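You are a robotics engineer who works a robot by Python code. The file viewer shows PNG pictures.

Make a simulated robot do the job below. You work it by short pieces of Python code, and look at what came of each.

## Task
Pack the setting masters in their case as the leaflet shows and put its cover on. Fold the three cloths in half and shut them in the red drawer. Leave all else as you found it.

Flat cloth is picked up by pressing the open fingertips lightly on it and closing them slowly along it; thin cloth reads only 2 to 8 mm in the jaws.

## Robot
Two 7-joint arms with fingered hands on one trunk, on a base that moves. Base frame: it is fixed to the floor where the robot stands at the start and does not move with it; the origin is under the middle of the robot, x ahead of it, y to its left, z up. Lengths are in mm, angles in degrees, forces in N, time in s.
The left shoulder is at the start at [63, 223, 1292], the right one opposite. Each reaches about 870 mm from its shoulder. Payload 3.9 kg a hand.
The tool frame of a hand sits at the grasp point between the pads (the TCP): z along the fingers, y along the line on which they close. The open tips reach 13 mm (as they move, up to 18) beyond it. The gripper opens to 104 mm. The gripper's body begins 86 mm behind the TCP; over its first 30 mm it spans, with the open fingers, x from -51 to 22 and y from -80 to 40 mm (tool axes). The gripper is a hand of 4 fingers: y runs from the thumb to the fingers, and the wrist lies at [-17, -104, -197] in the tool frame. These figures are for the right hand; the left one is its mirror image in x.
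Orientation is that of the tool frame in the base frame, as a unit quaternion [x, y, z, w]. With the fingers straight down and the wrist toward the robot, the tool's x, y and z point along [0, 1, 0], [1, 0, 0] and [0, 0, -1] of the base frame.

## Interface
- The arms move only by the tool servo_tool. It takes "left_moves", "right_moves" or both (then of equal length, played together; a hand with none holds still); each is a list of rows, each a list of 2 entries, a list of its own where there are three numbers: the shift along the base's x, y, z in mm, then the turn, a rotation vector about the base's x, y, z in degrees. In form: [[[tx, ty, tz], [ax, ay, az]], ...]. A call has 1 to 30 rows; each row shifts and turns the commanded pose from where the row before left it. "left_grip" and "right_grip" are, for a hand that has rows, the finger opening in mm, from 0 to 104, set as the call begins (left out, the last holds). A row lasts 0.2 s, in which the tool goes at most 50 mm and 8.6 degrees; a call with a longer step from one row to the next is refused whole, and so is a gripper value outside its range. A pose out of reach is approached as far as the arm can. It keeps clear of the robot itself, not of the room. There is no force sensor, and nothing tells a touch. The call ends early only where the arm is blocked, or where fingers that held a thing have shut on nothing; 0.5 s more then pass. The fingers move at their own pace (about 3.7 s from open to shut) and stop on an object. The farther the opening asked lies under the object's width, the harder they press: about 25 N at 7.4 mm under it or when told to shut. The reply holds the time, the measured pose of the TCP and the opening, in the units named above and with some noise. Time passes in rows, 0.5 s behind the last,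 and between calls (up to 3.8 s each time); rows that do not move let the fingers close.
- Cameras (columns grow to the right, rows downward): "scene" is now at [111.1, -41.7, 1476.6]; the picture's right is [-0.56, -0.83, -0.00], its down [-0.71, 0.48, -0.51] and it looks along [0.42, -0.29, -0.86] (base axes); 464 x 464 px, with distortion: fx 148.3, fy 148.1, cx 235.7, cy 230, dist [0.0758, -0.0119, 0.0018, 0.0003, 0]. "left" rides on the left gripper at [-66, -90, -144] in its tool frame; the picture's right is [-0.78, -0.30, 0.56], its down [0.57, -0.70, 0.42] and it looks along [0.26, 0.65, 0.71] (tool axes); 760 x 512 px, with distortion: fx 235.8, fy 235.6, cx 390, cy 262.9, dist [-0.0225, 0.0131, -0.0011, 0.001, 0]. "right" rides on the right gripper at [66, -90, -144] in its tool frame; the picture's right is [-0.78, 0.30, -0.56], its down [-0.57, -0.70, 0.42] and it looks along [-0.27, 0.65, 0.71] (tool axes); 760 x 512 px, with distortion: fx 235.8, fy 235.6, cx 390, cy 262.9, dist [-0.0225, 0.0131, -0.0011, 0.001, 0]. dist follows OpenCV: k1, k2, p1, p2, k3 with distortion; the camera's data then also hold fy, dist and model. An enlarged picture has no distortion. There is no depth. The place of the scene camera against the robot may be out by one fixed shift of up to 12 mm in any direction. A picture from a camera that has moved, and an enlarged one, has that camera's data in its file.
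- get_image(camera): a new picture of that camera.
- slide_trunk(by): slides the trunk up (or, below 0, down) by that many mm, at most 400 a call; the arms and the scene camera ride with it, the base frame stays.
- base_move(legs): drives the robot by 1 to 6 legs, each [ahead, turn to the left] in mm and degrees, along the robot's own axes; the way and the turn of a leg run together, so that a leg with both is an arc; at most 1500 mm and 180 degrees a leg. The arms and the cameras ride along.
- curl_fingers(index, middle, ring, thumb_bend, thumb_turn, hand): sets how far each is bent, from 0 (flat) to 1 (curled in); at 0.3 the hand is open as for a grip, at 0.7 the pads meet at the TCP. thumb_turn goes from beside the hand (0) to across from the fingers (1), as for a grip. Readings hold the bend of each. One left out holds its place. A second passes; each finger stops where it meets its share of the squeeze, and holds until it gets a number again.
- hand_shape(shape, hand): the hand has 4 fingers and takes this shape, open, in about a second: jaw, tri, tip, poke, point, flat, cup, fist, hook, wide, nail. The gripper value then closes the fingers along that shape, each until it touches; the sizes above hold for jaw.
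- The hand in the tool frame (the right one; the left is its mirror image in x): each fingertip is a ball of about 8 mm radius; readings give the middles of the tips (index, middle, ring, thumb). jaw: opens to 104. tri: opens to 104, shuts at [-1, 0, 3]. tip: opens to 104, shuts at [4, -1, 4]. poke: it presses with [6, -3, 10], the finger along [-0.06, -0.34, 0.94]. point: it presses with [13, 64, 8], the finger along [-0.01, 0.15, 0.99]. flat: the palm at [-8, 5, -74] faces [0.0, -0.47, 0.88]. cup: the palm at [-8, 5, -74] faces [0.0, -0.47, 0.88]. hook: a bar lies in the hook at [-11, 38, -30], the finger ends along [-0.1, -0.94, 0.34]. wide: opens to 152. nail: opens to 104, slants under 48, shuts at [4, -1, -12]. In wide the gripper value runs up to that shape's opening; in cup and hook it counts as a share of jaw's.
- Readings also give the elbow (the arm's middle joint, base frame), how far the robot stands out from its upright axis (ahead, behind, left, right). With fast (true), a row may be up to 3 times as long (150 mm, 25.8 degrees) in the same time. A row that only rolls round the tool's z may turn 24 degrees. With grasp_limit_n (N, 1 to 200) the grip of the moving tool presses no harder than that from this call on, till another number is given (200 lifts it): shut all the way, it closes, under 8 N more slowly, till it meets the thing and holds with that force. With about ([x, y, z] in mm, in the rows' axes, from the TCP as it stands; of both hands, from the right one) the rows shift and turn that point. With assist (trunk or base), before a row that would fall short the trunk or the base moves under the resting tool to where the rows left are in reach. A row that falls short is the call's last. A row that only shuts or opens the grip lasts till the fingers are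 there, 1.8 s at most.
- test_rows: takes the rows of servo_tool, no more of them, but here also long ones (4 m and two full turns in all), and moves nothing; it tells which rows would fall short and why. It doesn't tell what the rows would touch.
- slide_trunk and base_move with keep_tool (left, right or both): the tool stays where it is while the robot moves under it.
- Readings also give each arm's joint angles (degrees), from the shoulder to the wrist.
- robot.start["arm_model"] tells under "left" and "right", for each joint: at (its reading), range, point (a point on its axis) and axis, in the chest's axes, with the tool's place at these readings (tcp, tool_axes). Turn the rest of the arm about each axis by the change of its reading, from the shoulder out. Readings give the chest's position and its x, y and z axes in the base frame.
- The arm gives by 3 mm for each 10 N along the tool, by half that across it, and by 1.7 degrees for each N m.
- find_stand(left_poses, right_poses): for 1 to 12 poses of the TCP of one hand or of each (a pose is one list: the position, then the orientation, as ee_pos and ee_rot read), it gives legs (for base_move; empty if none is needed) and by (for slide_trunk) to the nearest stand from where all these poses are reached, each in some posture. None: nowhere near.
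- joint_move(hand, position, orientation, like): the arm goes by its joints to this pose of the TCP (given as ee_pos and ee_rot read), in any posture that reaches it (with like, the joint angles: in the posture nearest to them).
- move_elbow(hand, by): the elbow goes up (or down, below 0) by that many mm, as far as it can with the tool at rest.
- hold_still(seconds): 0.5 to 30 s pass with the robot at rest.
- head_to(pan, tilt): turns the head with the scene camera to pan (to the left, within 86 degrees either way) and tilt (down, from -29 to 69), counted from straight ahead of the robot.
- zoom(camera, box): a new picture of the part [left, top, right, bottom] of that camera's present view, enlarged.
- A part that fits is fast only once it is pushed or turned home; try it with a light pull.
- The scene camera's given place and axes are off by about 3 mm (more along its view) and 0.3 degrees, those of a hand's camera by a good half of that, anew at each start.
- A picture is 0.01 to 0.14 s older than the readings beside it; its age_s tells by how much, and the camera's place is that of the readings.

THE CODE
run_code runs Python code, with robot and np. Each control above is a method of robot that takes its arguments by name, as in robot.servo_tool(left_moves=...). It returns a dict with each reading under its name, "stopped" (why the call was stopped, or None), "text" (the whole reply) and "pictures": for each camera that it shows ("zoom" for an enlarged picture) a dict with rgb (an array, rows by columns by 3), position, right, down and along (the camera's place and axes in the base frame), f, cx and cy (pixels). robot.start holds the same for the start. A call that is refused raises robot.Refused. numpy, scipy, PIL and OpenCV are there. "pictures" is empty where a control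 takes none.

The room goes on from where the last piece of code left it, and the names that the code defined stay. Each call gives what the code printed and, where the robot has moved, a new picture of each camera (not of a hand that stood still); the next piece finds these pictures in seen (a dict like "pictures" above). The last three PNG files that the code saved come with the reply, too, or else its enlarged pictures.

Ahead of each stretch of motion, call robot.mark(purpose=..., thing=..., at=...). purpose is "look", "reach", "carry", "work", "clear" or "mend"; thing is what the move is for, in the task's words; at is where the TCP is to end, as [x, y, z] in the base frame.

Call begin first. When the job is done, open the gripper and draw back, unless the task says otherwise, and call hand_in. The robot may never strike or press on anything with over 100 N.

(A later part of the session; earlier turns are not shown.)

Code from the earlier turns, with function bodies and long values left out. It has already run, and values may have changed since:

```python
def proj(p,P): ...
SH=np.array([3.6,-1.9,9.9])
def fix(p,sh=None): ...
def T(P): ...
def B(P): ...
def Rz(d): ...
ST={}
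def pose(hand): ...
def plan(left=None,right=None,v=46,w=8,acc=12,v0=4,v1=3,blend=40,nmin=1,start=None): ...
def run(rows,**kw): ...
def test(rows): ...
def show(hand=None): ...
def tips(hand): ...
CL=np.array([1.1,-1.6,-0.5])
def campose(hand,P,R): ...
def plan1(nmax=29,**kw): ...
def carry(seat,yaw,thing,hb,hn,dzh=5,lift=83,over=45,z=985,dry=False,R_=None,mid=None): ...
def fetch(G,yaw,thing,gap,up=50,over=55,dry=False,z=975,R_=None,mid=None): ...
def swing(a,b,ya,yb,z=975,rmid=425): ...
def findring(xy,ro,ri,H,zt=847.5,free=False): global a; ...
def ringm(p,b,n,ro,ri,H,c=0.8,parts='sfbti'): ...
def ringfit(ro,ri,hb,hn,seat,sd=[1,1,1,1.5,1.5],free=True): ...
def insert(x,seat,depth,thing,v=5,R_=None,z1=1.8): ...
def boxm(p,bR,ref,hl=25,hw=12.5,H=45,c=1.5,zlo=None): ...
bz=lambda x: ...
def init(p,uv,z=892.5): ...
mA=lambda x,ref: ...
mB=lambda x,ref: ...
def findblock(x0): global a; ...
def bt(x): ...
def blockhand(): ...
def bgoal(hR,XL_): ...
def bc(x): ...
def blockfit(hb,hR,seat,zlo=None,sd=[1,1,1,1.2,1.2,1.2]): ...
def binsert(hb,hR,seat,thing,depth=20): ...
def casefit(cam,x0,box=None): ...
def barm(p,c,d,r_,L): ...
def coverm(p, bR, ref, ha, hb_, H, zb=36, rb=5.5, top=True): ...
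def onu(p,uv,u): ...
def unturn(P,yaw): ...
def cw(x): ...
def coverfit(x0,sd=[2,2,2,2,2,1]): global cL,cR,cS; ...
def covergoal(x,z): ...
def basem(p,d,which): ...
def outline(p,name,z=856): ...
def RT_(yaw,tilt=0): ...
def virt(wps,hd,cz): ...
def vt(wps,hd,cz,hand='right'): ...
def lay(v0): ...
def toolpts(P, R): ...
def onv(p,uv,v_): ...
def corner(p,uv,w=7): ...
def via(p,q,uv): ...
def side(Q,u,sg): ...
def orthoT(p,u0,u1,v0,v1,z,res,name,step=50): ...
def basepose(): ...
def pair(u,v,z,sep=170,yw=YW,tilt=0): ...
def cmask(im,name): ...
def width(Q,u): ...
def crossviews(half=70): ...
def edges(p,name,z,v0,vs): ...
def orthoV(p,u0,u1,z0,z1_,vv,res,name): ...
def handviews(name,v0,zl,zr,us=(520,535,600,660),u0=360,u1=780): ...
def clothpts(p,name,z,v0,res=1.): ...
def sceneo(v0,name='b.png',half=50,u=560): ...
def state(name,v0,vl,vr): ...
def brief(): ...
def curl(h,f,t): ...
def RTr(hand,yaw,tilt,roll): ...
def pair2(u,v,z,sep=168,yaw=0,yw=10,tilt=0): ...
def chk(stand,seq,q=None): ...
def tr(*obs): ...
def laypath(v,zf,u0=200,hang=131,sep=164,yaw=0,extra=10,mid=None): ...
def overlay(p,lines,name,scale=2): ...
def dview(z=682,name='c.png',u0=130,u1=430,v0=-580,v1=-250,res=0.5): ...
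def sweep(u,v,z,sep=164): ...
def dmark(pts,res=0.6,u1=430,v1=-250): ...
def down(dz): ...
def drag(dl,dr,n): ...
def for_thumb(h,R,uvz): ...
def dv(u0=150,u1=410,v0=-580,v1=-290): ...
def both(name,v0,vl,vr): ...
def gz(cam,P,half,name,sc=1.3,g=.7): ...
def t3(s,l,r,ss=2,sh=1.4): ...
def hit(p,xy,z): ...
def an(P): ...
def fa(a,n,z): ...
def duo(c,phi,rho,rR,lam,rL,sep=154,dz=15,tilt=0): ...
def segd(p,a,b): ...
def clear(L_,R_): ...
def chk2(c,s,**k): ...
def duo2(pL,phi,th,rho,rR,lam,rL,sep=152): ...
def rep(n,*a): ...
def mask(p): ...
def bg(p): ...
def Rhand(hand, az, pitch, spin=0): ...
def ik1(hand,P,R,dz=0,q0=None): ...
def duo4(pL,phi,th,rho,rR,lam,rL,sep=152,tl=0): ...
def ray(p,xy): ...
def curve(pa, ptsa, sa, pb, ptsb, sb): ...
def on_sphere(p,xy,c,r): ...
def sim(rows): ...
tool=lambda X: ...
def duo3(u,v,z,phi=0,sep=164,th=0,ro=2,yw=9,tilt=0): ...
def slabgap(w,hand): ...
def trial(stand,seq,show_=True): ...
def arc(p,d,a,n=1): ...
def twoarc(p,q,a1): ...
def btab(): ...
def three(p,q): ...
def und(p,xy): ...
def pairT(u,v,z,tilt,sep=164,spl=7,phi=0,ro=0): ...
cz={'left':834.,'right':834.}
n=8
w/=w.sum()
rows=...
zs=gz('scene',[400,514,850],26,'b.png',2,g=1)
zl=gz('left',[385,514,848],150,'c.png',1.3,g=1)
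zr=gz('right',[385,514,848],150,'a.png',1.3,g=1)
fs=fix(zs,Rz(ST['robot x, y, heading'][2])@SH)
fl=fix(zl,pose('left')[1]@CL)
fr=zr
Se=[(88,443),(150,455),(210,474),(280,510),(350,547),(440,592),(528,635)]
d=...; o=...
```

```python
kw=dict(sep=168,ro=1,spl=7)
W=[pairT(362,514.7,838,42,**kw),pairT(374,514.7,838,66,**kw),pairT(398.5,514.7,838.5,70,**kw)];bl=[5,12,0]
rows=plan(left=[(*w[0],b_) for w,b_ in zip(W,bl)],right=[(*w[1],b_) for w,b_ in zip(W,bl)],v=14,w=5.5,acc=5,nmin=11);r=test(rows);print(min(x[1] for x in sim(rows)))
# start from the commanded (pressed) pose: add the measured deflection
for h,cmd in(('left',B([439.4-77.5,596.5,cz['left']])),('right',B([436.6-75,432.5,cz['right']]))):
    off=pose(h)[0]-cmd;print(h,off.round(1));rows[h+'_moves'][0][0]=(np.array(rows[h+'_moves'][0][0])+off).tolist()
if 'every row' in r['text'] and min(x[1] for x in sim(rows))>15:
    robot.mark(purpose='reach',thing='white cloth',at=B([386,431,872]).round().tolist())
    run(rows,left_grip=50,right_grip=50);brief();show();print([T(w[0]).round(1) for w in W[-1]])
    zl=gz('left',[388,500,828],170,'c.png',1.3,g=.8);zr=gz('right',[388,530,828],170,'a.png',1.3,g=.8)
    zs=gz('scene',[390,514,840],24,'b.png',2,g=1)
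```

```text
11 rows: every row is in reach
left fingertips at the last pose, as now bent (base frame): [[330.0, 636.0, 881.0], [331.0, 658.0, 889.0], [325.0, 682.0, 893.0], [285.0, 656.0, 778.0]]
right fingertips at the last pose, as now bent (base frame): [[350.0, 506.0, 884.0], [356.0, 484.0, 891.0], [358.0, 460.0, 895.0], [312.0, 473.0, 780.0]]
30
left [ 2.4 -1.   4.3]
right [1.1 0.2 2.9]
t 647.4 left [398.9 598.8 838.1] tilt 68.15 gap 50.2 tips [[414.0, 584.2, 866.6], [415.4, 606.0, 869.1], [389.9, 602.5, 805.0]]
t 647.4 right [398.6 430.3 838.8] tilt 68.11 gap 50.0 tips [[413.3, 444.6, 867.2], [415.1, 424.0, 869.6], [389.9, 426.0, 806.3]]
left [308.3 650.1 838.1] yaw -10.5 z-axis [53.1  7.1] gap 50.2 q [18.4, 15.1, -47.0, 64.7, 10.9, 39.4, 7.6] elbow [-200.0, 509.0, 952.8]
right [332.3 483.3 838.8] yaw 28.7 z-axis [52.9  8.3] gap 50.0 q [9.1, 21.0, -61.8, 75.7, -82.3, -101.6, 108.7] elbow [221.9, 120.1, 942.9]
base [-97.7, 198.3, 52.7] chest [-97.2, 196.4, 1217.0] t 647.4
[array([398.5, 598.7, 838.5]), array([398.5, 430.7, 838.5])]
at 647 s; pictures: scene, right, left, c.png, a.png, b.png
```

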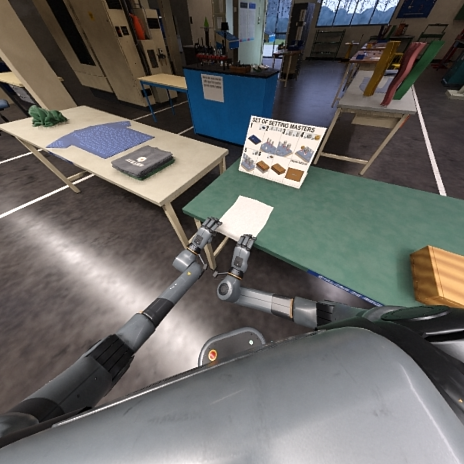

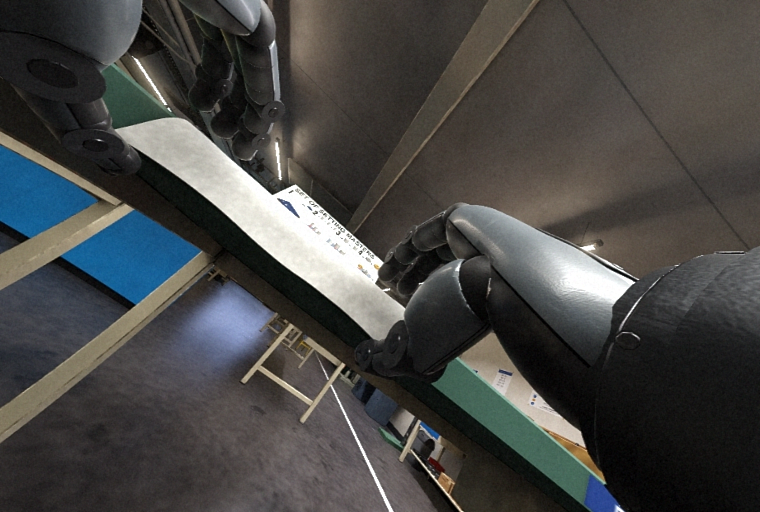

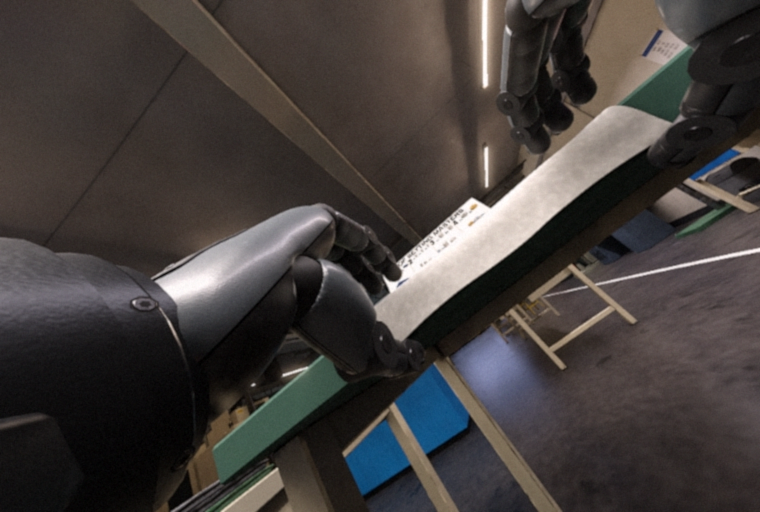

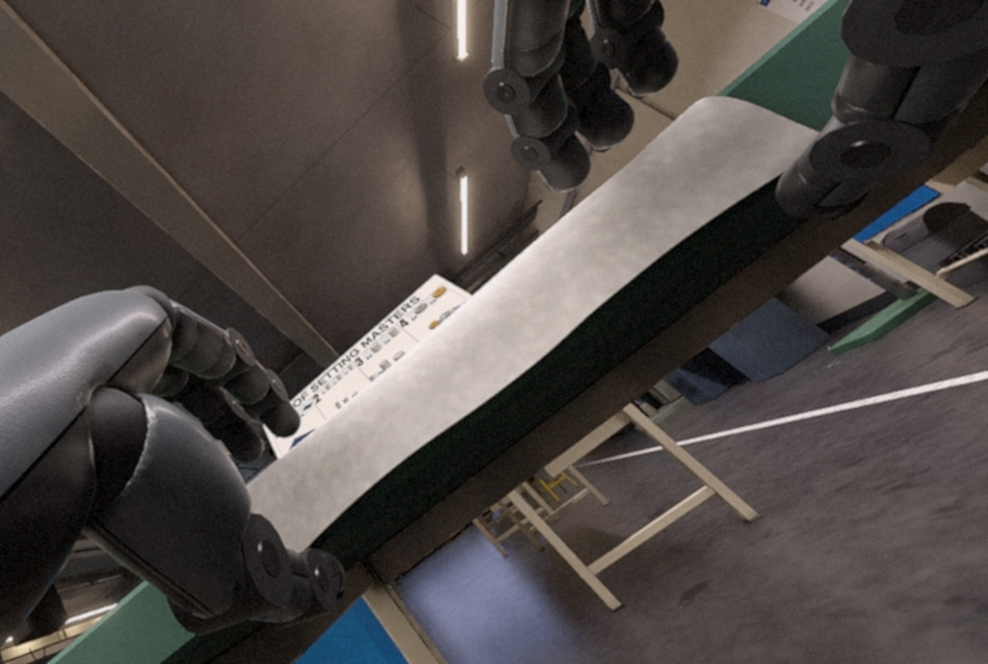

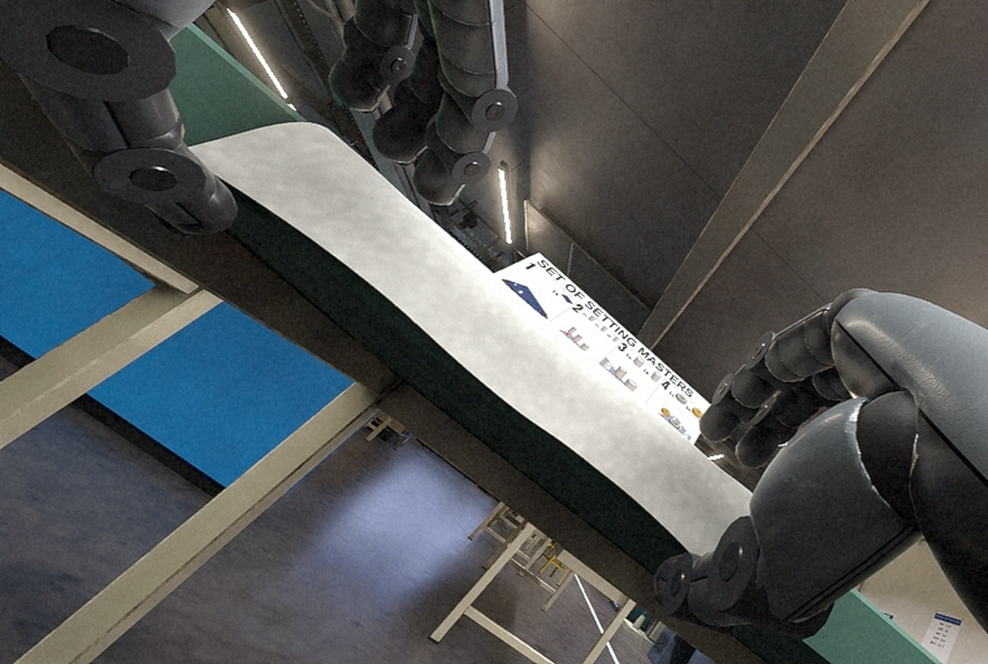

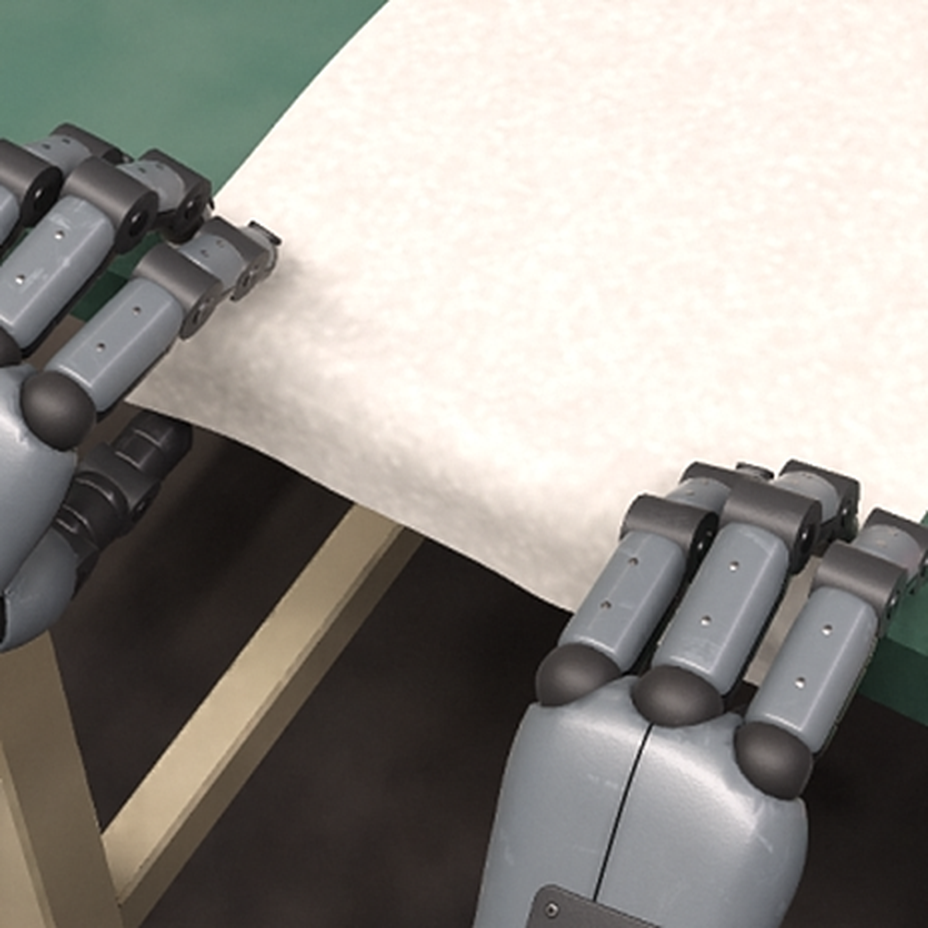

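```python
for h in('left','right'):
    print(h,T(pose(h)[0]).round(1),T(tips(h)).round(),ST[h+'_joint angles'],ST[h+'_finger_gap'])
zs=gz('scene',[440,515,850],55,'a.png',2)
zl=gz('left',[395,600,835],110,'b.png',1.4)
zr=gz('right',[395,430,835],110,'c.png',1.4)
```

```text
left [398.9 598.8 838.1] [[414. 584. 867.]
 [415. 606. 869.]
 [411. 627. 872.]
 [390. 602. 805.]] [18.4, 15.1, -47.0, 64.7, 10.9, 39.4, 7.6] 50.2
right [398.6 430.3 838.8] [[413. 445. 867.]
 [415. 424. 870.]
 [412. 404. 872.]
 [390. 426. 806.]] [9.1, 21.0, -61.8, 75.7, -82.3, -101.6, 108.7] 50.0
at 647 s; pictures: a.png, b.png, c.png
```

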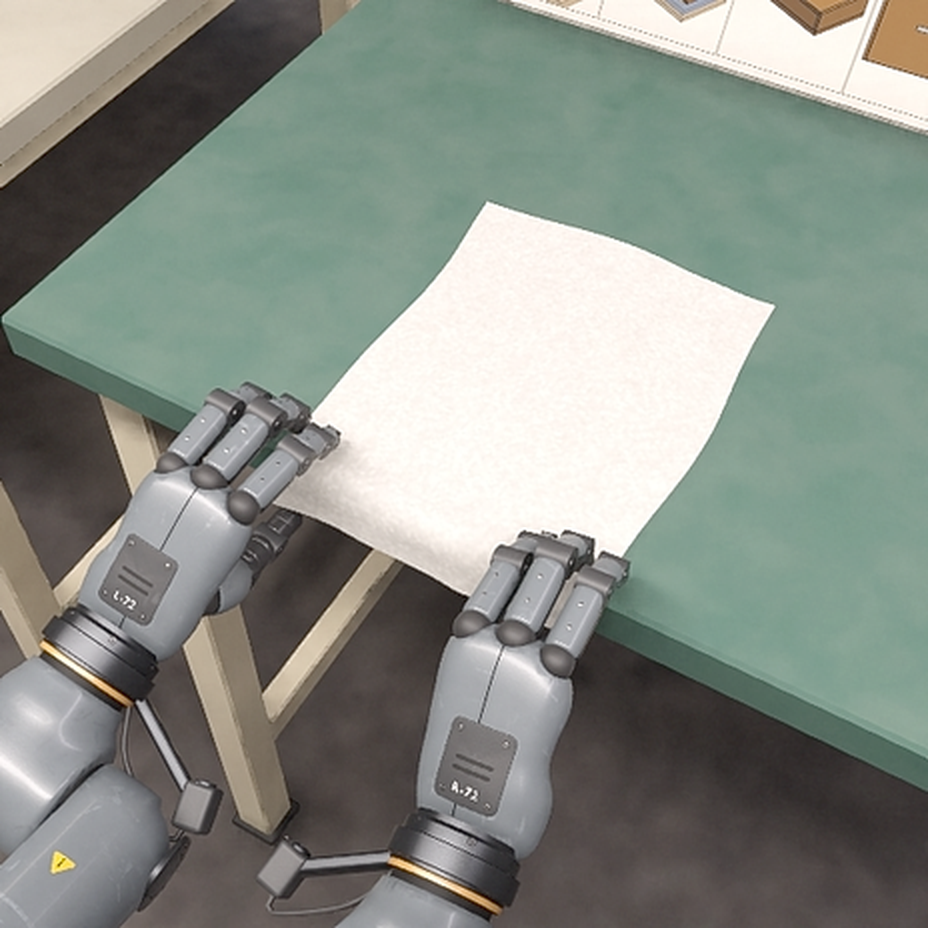

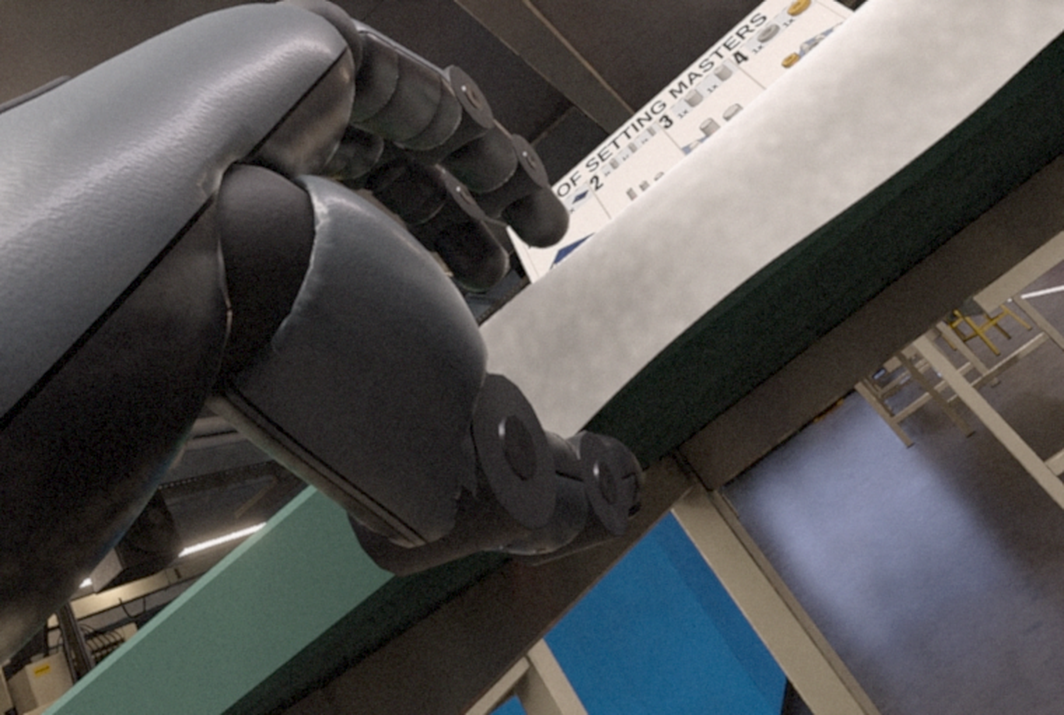

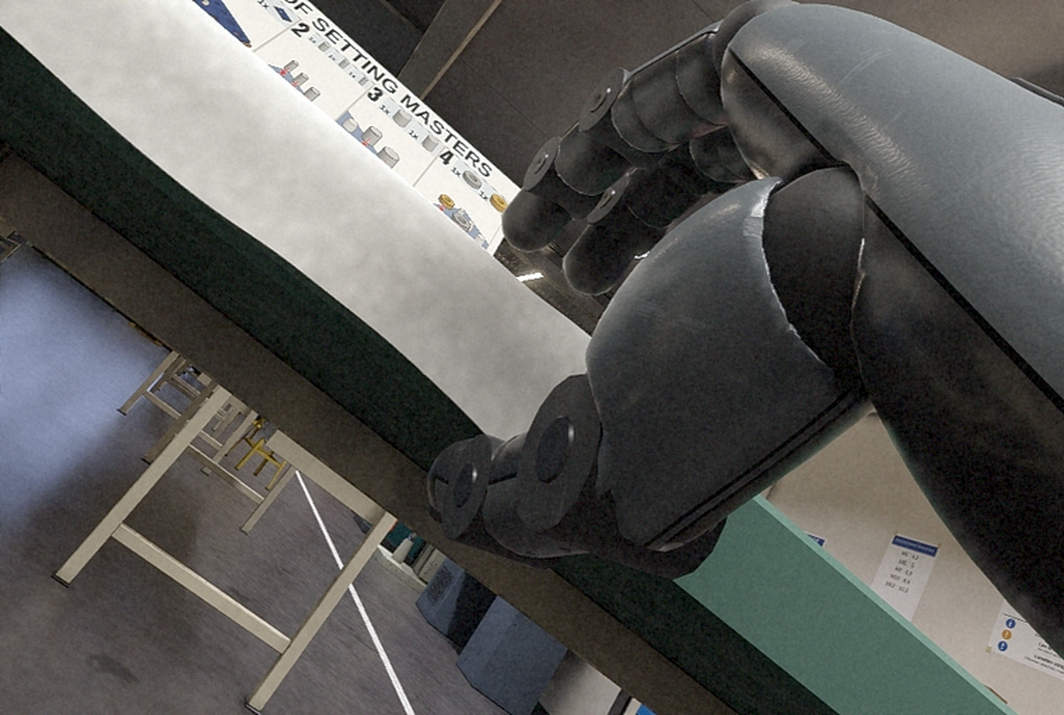

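```python
kw=dict(sep=168,ro=1,spl=7)
W=[pairT(u,514.7,z,70,**kw) for u,z in((398,851),(389,865),(386,872))]
robot.mark(purpose='reach',thing='white cloth',at=W[-1][1][0].round().tolist())
rows=plan(left=[(w[0][0],w[0][1],6) for w in W],right=[(w[1][0],w[1][1],6) for w in W],v=10,nmin=5)
print(rows['left_moves'])
r=test(rows)
if 'every row' in r['text']:
    r=run(rows);print(r.get('stopped'))
for h in('left','right'):
    print(h,T(pose(h)[0]).round(1),T(tips(h)).round(),ST[h+'_joint angles'],ST[h+'_finger_gap'])
zs=gz('scene',[400,515,850],40,'a.png',2)
zl=gz('left',[390,600,855],90,'b.png',1.4)
zr=gz('right',[390,430,855],90,'c.png',1.4)
```

```text
[[[-0.456, -0.111, 6.577], [0.034, -0.372, -0.203]], [[-1.795, -0.3, 7.845], [0.032, -0.358, -0.196]], [[-4.045, -0.595, 6.971], [0.0, 0.0, 0.0]], [[-4.063, -0.593, 6.967], [0.0, 0.0, 0.0]], [[-2.409, -0.351, 5.54], [0.0, 0.0, 0.0]]]
5 rows: every row is in reach
left fingertips at the last pose, as now bent (base frame): [[312.0, 636.0, 900.0], [310.0, 657.0, 903.0], [304.0, 678.0, 906.0], [286.0, 651.0, 839.0]]
right fingertips at the last pose, as now bent (base frame): [[332.0, 498.0, 900.0], [336.0, 478.0, 902.0], [338.0, 457.0, 906.0], [312.0, 477.0, 839.0]]
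None
left [385.9 599.1 872.1] [[401. 584. 901.]
 [402. 606. 903.]
 [398. 627. 907.]
 [377. 603. 839.]] [15.2, 19.3, -45.3, 75.4, 9.1, 34.2, 9.4] 50.2
right [386.5 431.  871.8] [[401. 445. 900.]
 [403. 424. 903.]
 [400. 404. 905.]
 [378. 427. 839.]] [6.1, 21.2, -58.8, 83.0, -86.8, -99.8, 103.4] 50.0
at 649 s; pictures: scene, right, left, a.png, b.png, c.png
```

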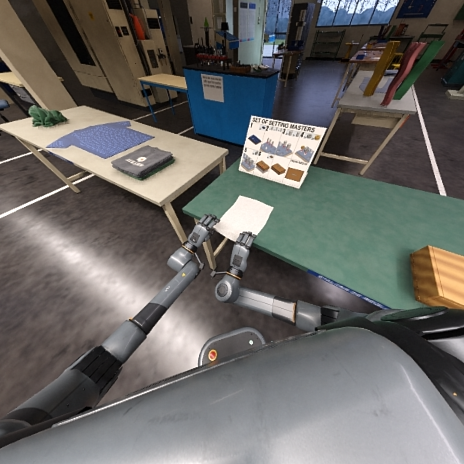

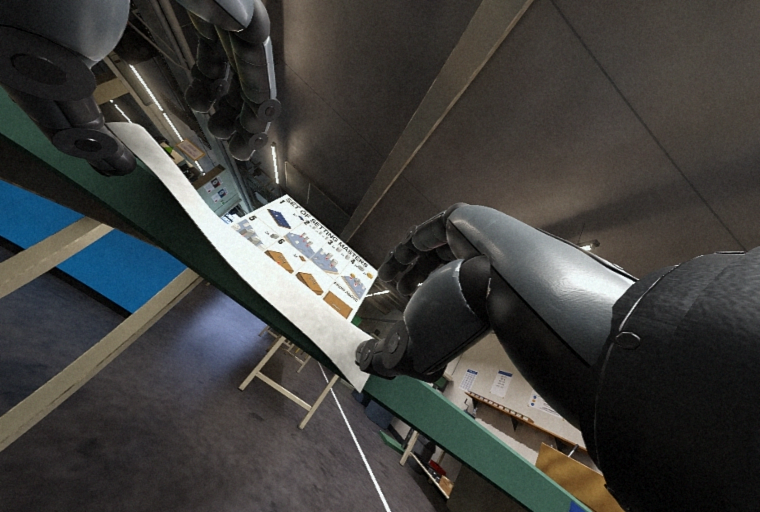

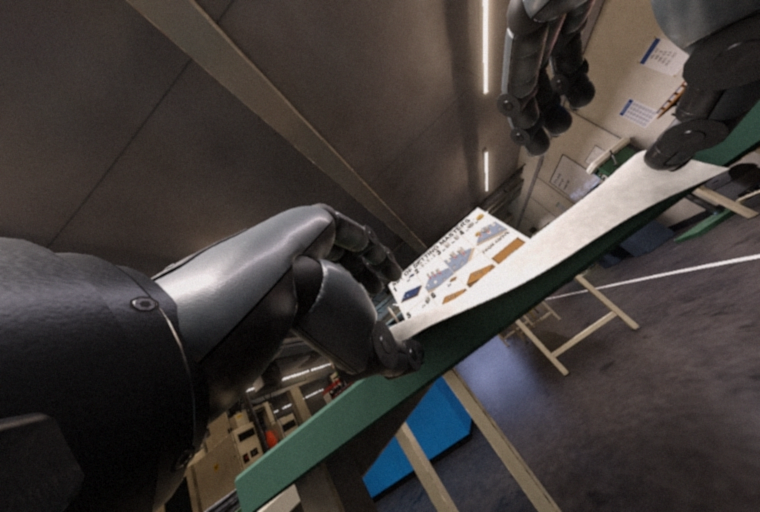

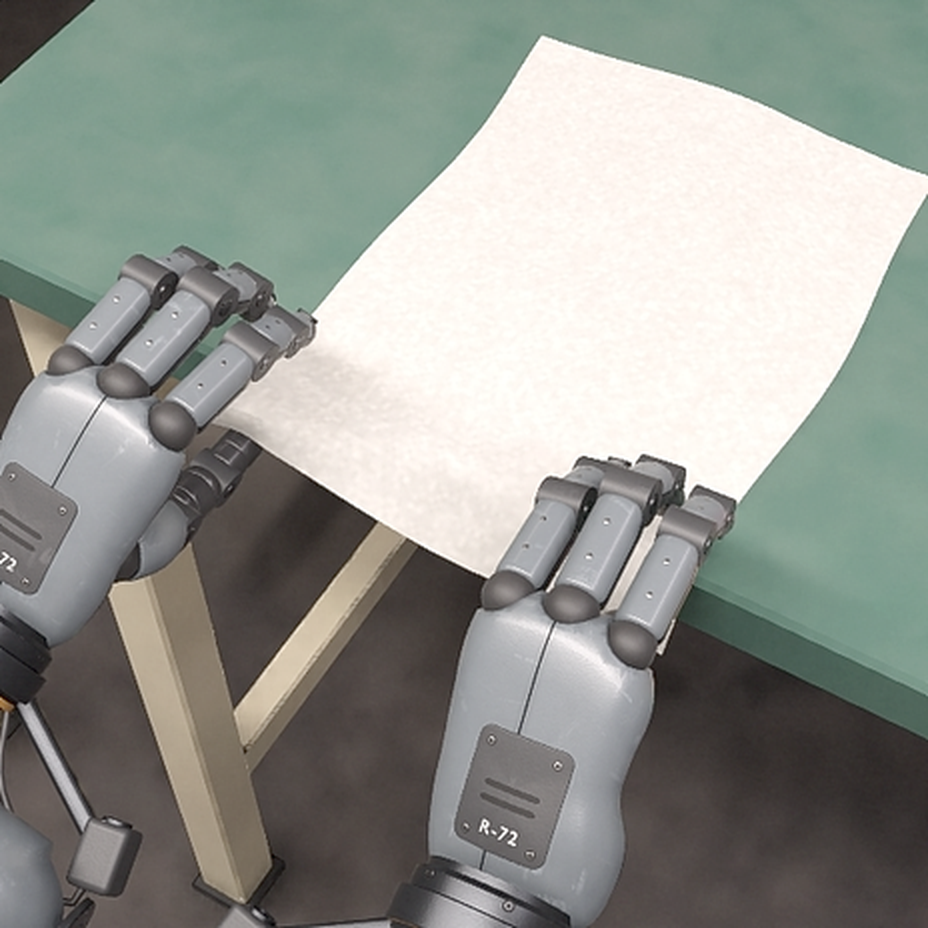

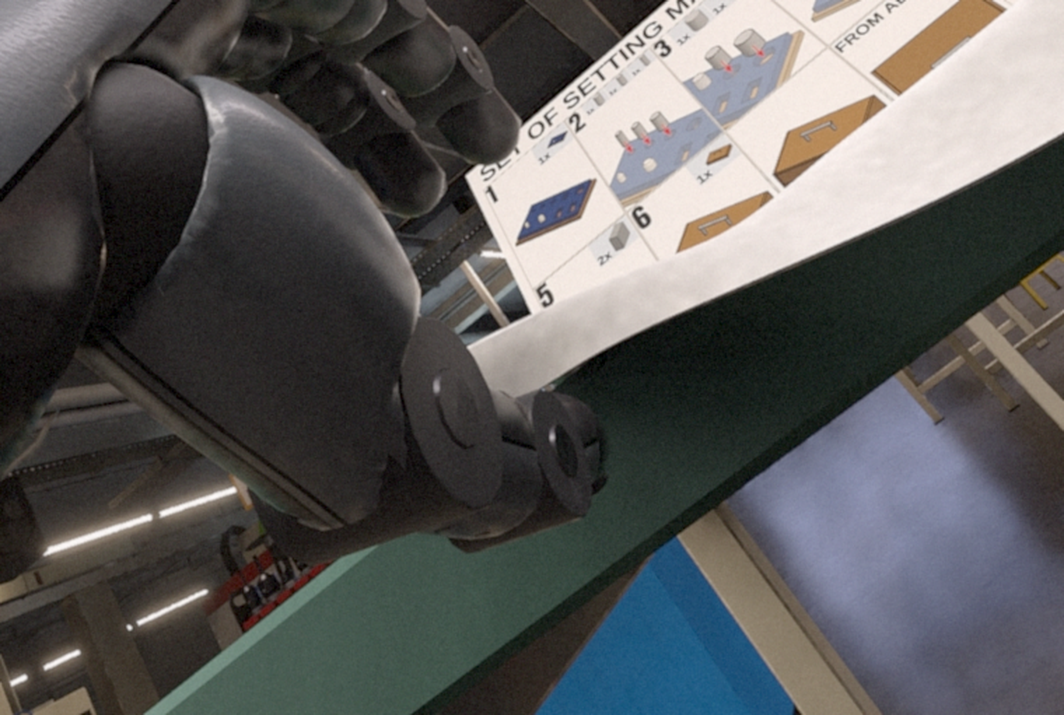

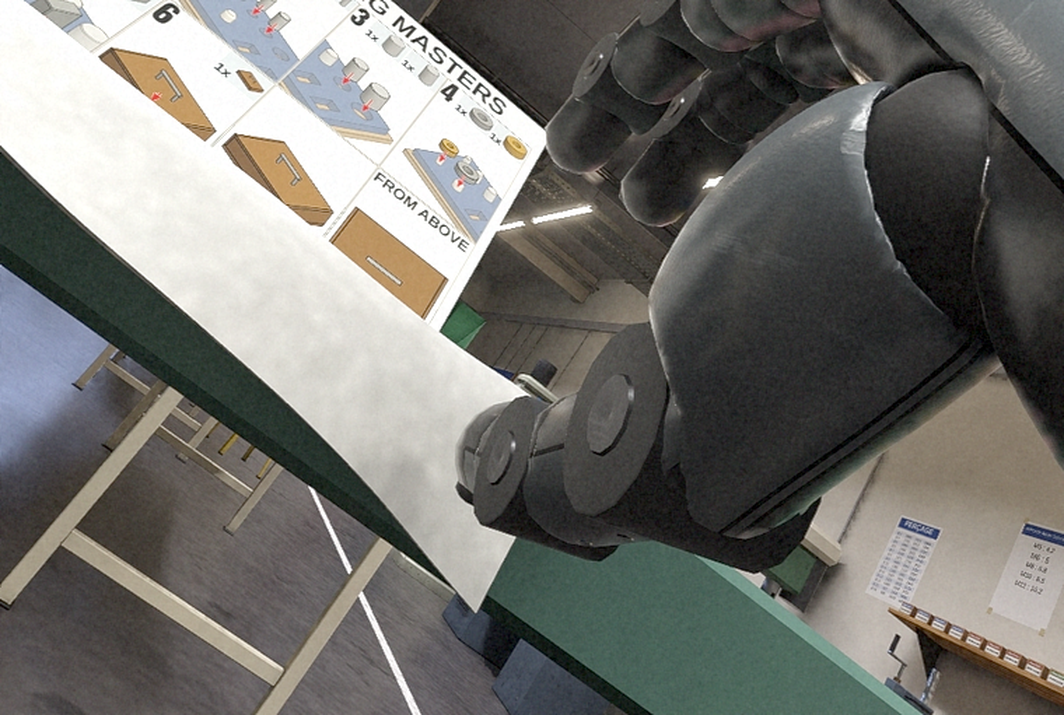

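```python
zs=gz('scene',[390,430,840],22,'a.png',2)
zl=gz('left',[385,430,840],75,'b.png',1.4)
zr=gz('right',[390,440,835],60,'c.png',1.4)
fs=fix(zs,Rz(ST['robot x, y, heading'][2])@SH);fl=fix(zl,pose('left')[1]@CL);fr=zr
for h in('left','right'):
    print(h,[np.round(np.array(proj(p,tips(h)[3]))*s) for p,s in((fs,2),(fl,1.4),(fr,1.4))])
```

```text
left [array([-212.,  229.]), array([-527., 1187.]), array([-782., -699.])]
right [array([452., 551.]), array([611., 302.]), array([665., 401.])]
at 649 s; pictures: a.png, b.png, c.png
```

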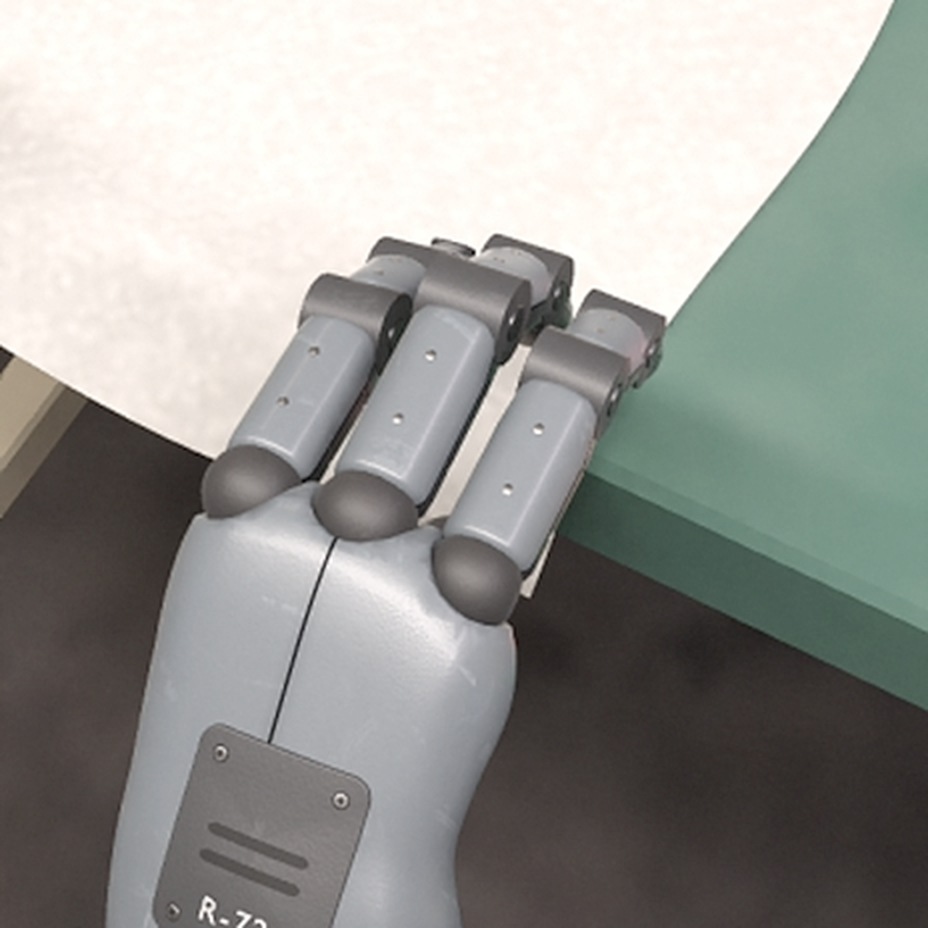

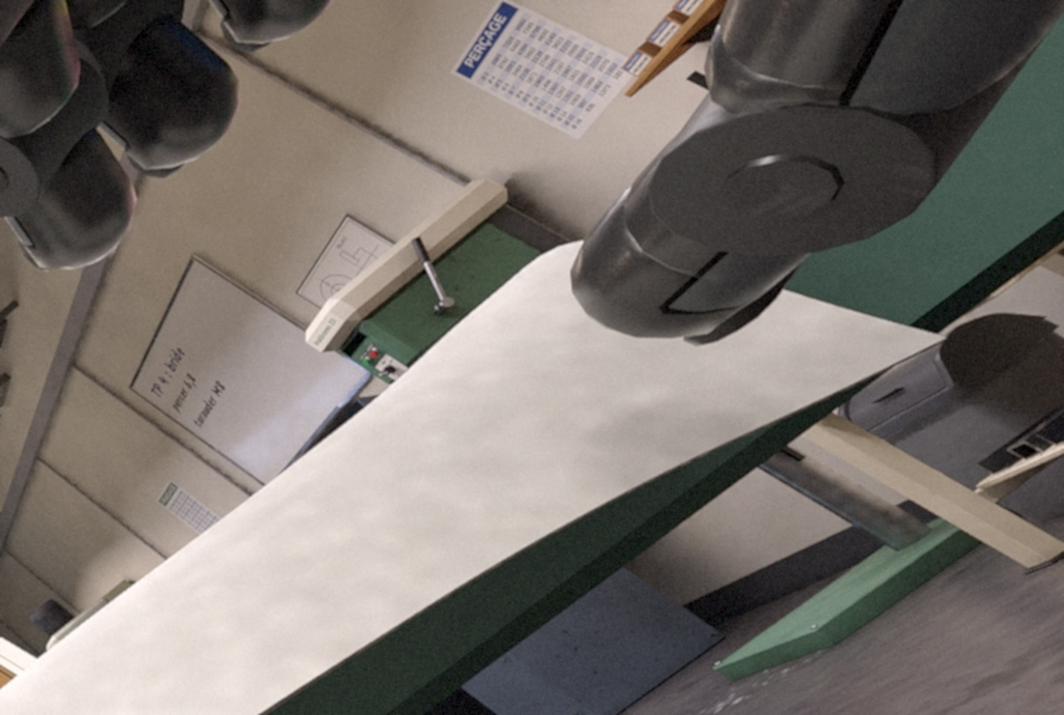

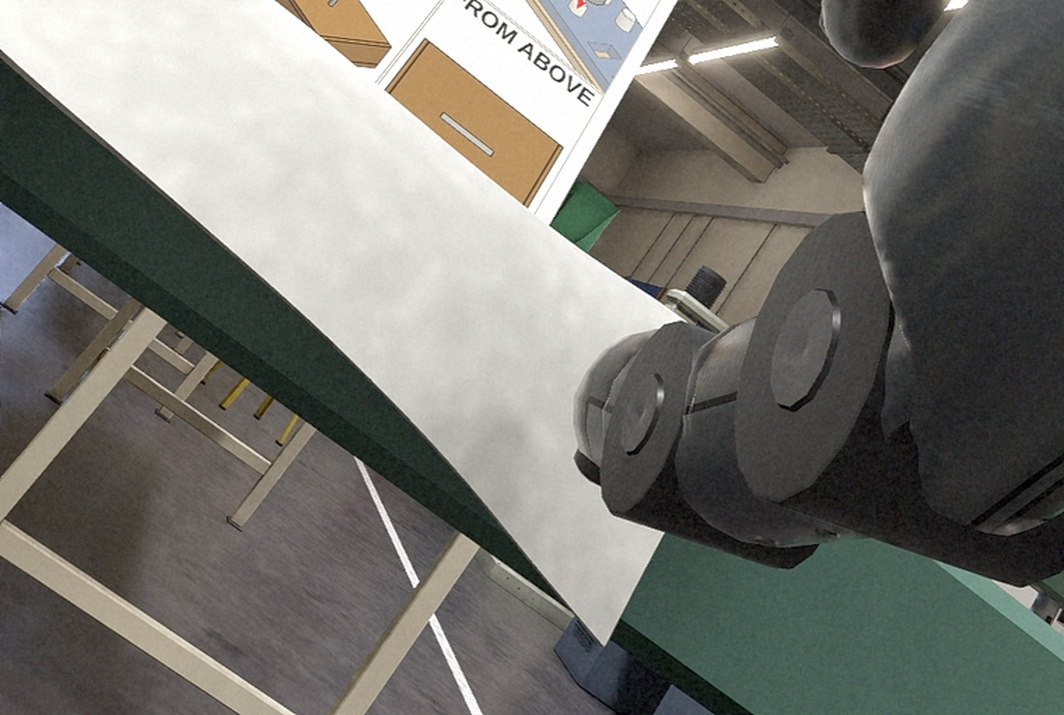

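```python
print(t3((530,597),(945,337),(605,646)),t3(None,(945,337),(605,646)),t3((530,597),(945,337),None),t3((530,597),None,(605,646)))
c=curve(fl,[(860,378),(790,412),(690,458),(580,515),(430,603),(265,712)],1.4,fs,[(530,597),(400,545),(205,455),(100,405),(0,345),(-150,265)],2)
c=curve(fr,[(570,608),(500,522),(440,452),(350,360),(230,252),(110,148),(0,52)],1.4,fs,[(530,597),(400,545),(205,455),(100,405),(0,345),(-150,265)],2)
# table edge from the right camera vs scene
print(hit(fs,(600/2,475/2),851),hit(fs,(928/2,632/2),851),hit(fs,(928/2,708/2),817))
print(ray(fr,(607/1.4,622/1.4)),ray(fr,(0/1.4,175/1.4)))
```

```text
(array([387.4, 411.1, 815.3]), [2.4, 4.1, 2.5]) (array([369.1, 421. , 816.3]), [0.2, 0.2]) (array([386.7, 409.8, 816.5]), [3.0, 3.0]) (array([390.5, 412.4, 814.2]), [0.1, 0.1])
(860, 378) [389.4 412.1 816.4] 0.1
(790, 412) [387.6 420.4 818. ] 0.1
(690, 458) [385.2 431.7 820.5] 0.1
(580, 515) [382.7 445.2 822.8] 0.1
(430, 603) [381.  463.4 824.9] 0.0
(265, 712) [379.5 485.3 826.3] 0.0
(570, 608) [389.4 418.8 815.3] 0.1
(500, 522) [386.  433.  818.6] 0.2
(440, 452) [383.8 443.9 820.9] 0.2
(350, 360) [382.  458.5 823.2] 0.3
(230, 252) [380.8 475.6 824.7] 0.1
(110, 148) [379.7 491.9 825.9] 0.2
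(0, 52) [378.7 506.6 827.1] 0.0
[404.4 405.8 851. ] [404.1 329.3 851. ] [408.  324.5 817. ]
(array([217.7, 482.2, 830.1]), array([ 0.9, -0.4, -0.1])) (array([217.7, 482.2, 830.1]), array([ 1. ,  0.1, -0.1]))
at 649 s; pictures: none, as the robot has not moved
```

```python
P,R=pose('right');off=T(P)-T(tips('right')[3]);print(off)
R=pairT(386,514.7,872,70,**kw)[1][1]
th=[(377,430,812),(381,430,805),(395,430,805),(395,430,808.5),(388,429,814.5),(380,428,823),(376,427,833),(378,427,839.5)]
wp=[(B(np.array(t)+off),R,2) for t in th]
robot.mark(purpose='mend',thing='white cloth',at=wp[-1][0].round().tolist())
pts=[P]+[w[0] for w in wp]
rows={'right_moves':[[(b-a).tolist(),[0,0,0]] for a,b in zip(pts,pts[1:])]}
m=rows['right_moves'];h=[(np.array(m[0][0])/2).tolist(),[0,0,0]];g=[(np.array(m[2][0])/2).tolist(),[0,0,0]]
rows={'right_moves':[h,h,m[1],g,g,m[3]]+m[4:]}
print(np.round([x[0] for x in rows['right_moves']],1),sim(rows))
r=test(rows)
if 'every row' in r['text']:
    r=run(rows);print(r.get('stopped'))
for h in('left','right'):
    print(h,T(pose(h)[0]).round(1),T(tips(h)).round(),ST[h+'_joint angles'],ST[h+'_finger_gap'])
zs=gz('scene',[400,515,850],40,'a.png',2)
zl=gz('left',[385,430,840],75,'b.png',1.4)
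zr=gz('right',[390,440,835],60,'c.png',1.4)
```

```text
[ 8.5  3.9 32.6]
[[ -0.7   1.4 -13.6]
 [ -0.7   1.4 -13.6]
 [  4.    0.6  -7. ]
 [  6.9   1.    0. ]
 [  6.9   1.    0. ]
 [  0.    0.    3.5]
 [ -6.8  -2.    6. ]
 [ -7.8  -2.1   8.5]
 [ -3.8  -1.6  10. ]
 [  2.    0.3   6.5]] [(167, 31), (167, 33), (169, 37), (169, 37), (170, 39), (169, 37), (168, 34), (168, 32), (168, 31), (168, 31)]
10 rows: every row is in reach
right fingertips at the last pose, as now bent (base frame): [[332.0, 498.0, 900.0], [336.0, 478.0, 903.0], [338.0, 457.0, 906.0], [312.0, 477.0, 839.0]]
None
left [386.1 598.9 871.9] [[401. 584. 900.]
 [402. 606. 903.]
 [399. 627. 906.]
 [377. 603. 839.]] [15.2, 19.3, -45.3, 75.3, 9.1, 34.3, 9.4] 50.2
right [386.  431.3 871.8] [[400. 445. 901.]
 [402. 425. 903.]
 [400. 405. 905.]
 [378. 427. 839.]] [5.8, 21.0, -58.5, 82.9, -87.2, -99.6, 103.4] 50.0
at 651 s; pictures: scene, a.png, b.png, c.png
```

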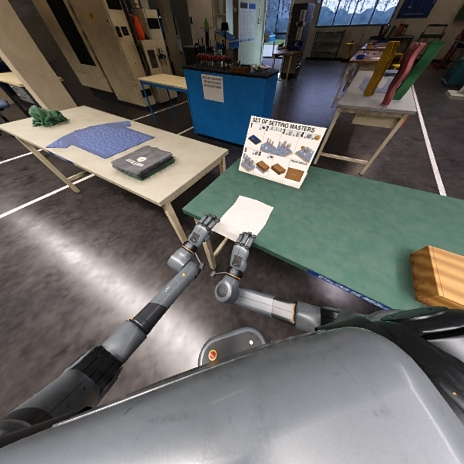

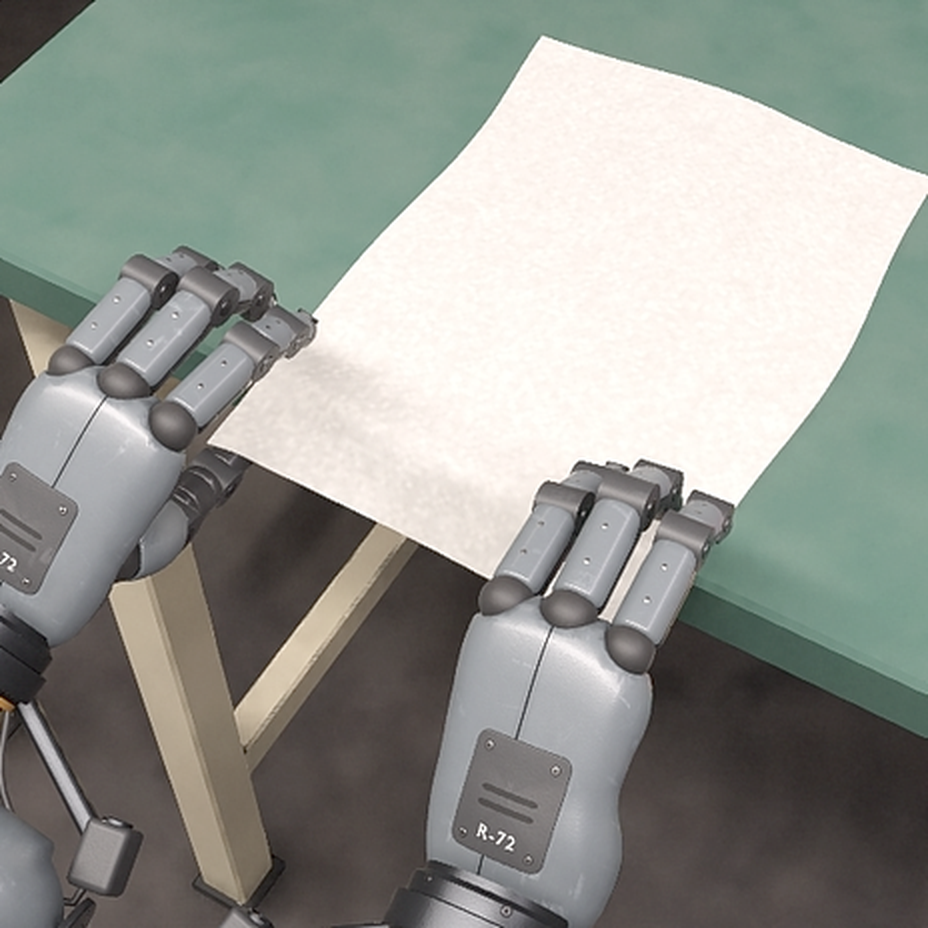

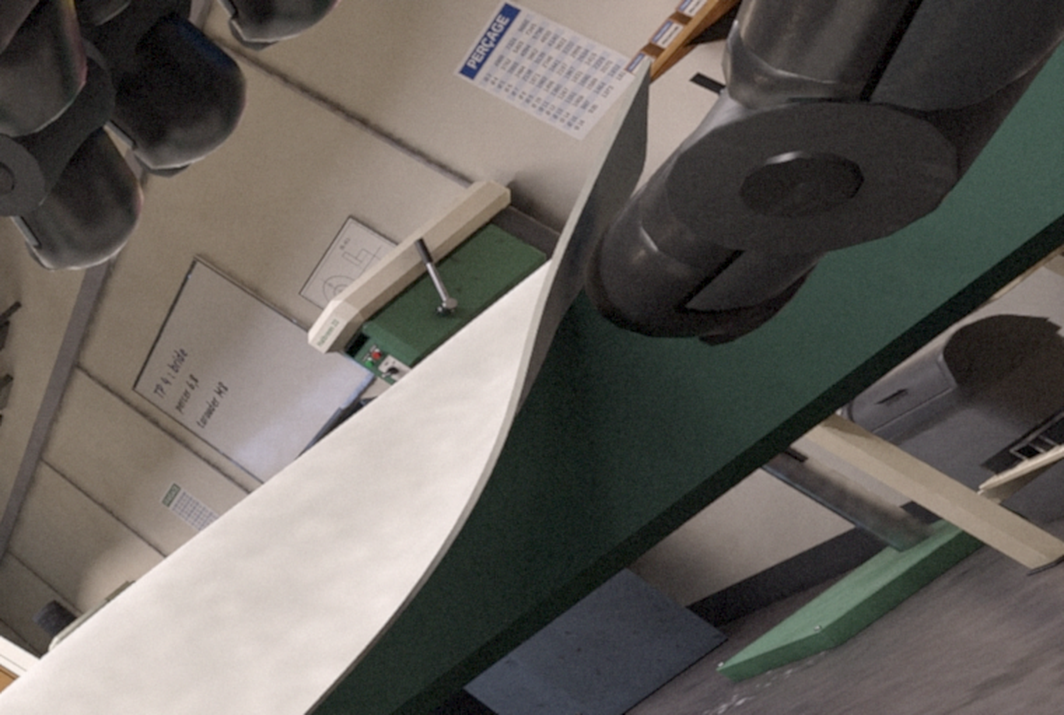

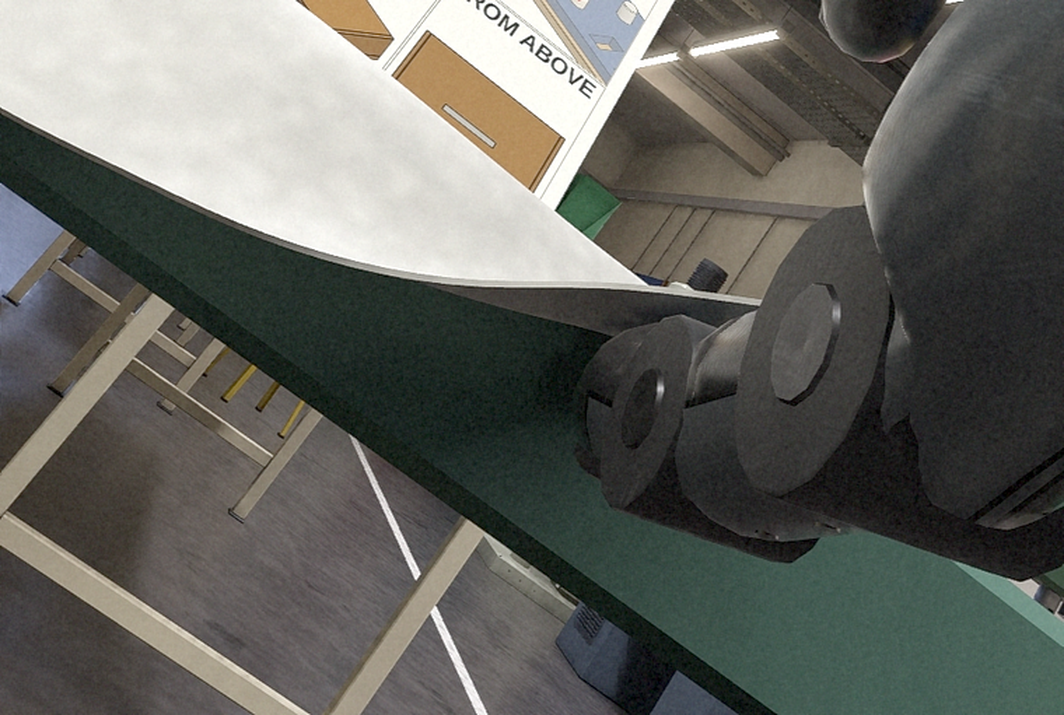

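```python
fs=fix(zs,Rz(ST['robot x, y, heading'][2])@SH)
print([hit(fs,(208/2,441/2),z).round(1) for z in(845,850,855)])
zr=gz('right',[375,600,850],70,'c.png',1.4)
zl=gz('left',[375,600,850],60,'b.png',1.4)
fr=zr;fl=fix(zl,pose('left')[1]@CL)
print([np.round(np.array(proj(p,tips('left')[3]))*s) for p,s in((fs,2),(fl,1.4),(fr,1.4))])
```

```text
[array([368.7, 619.5, 845. ]), array([365.9, 616.6, 850. ]), array([363.1, 613.7, 855. ])]
[array([254., 452.]), array([582., 437.]), array([407., 410.])]
at 651 s; pictures: c.png, b.png
```

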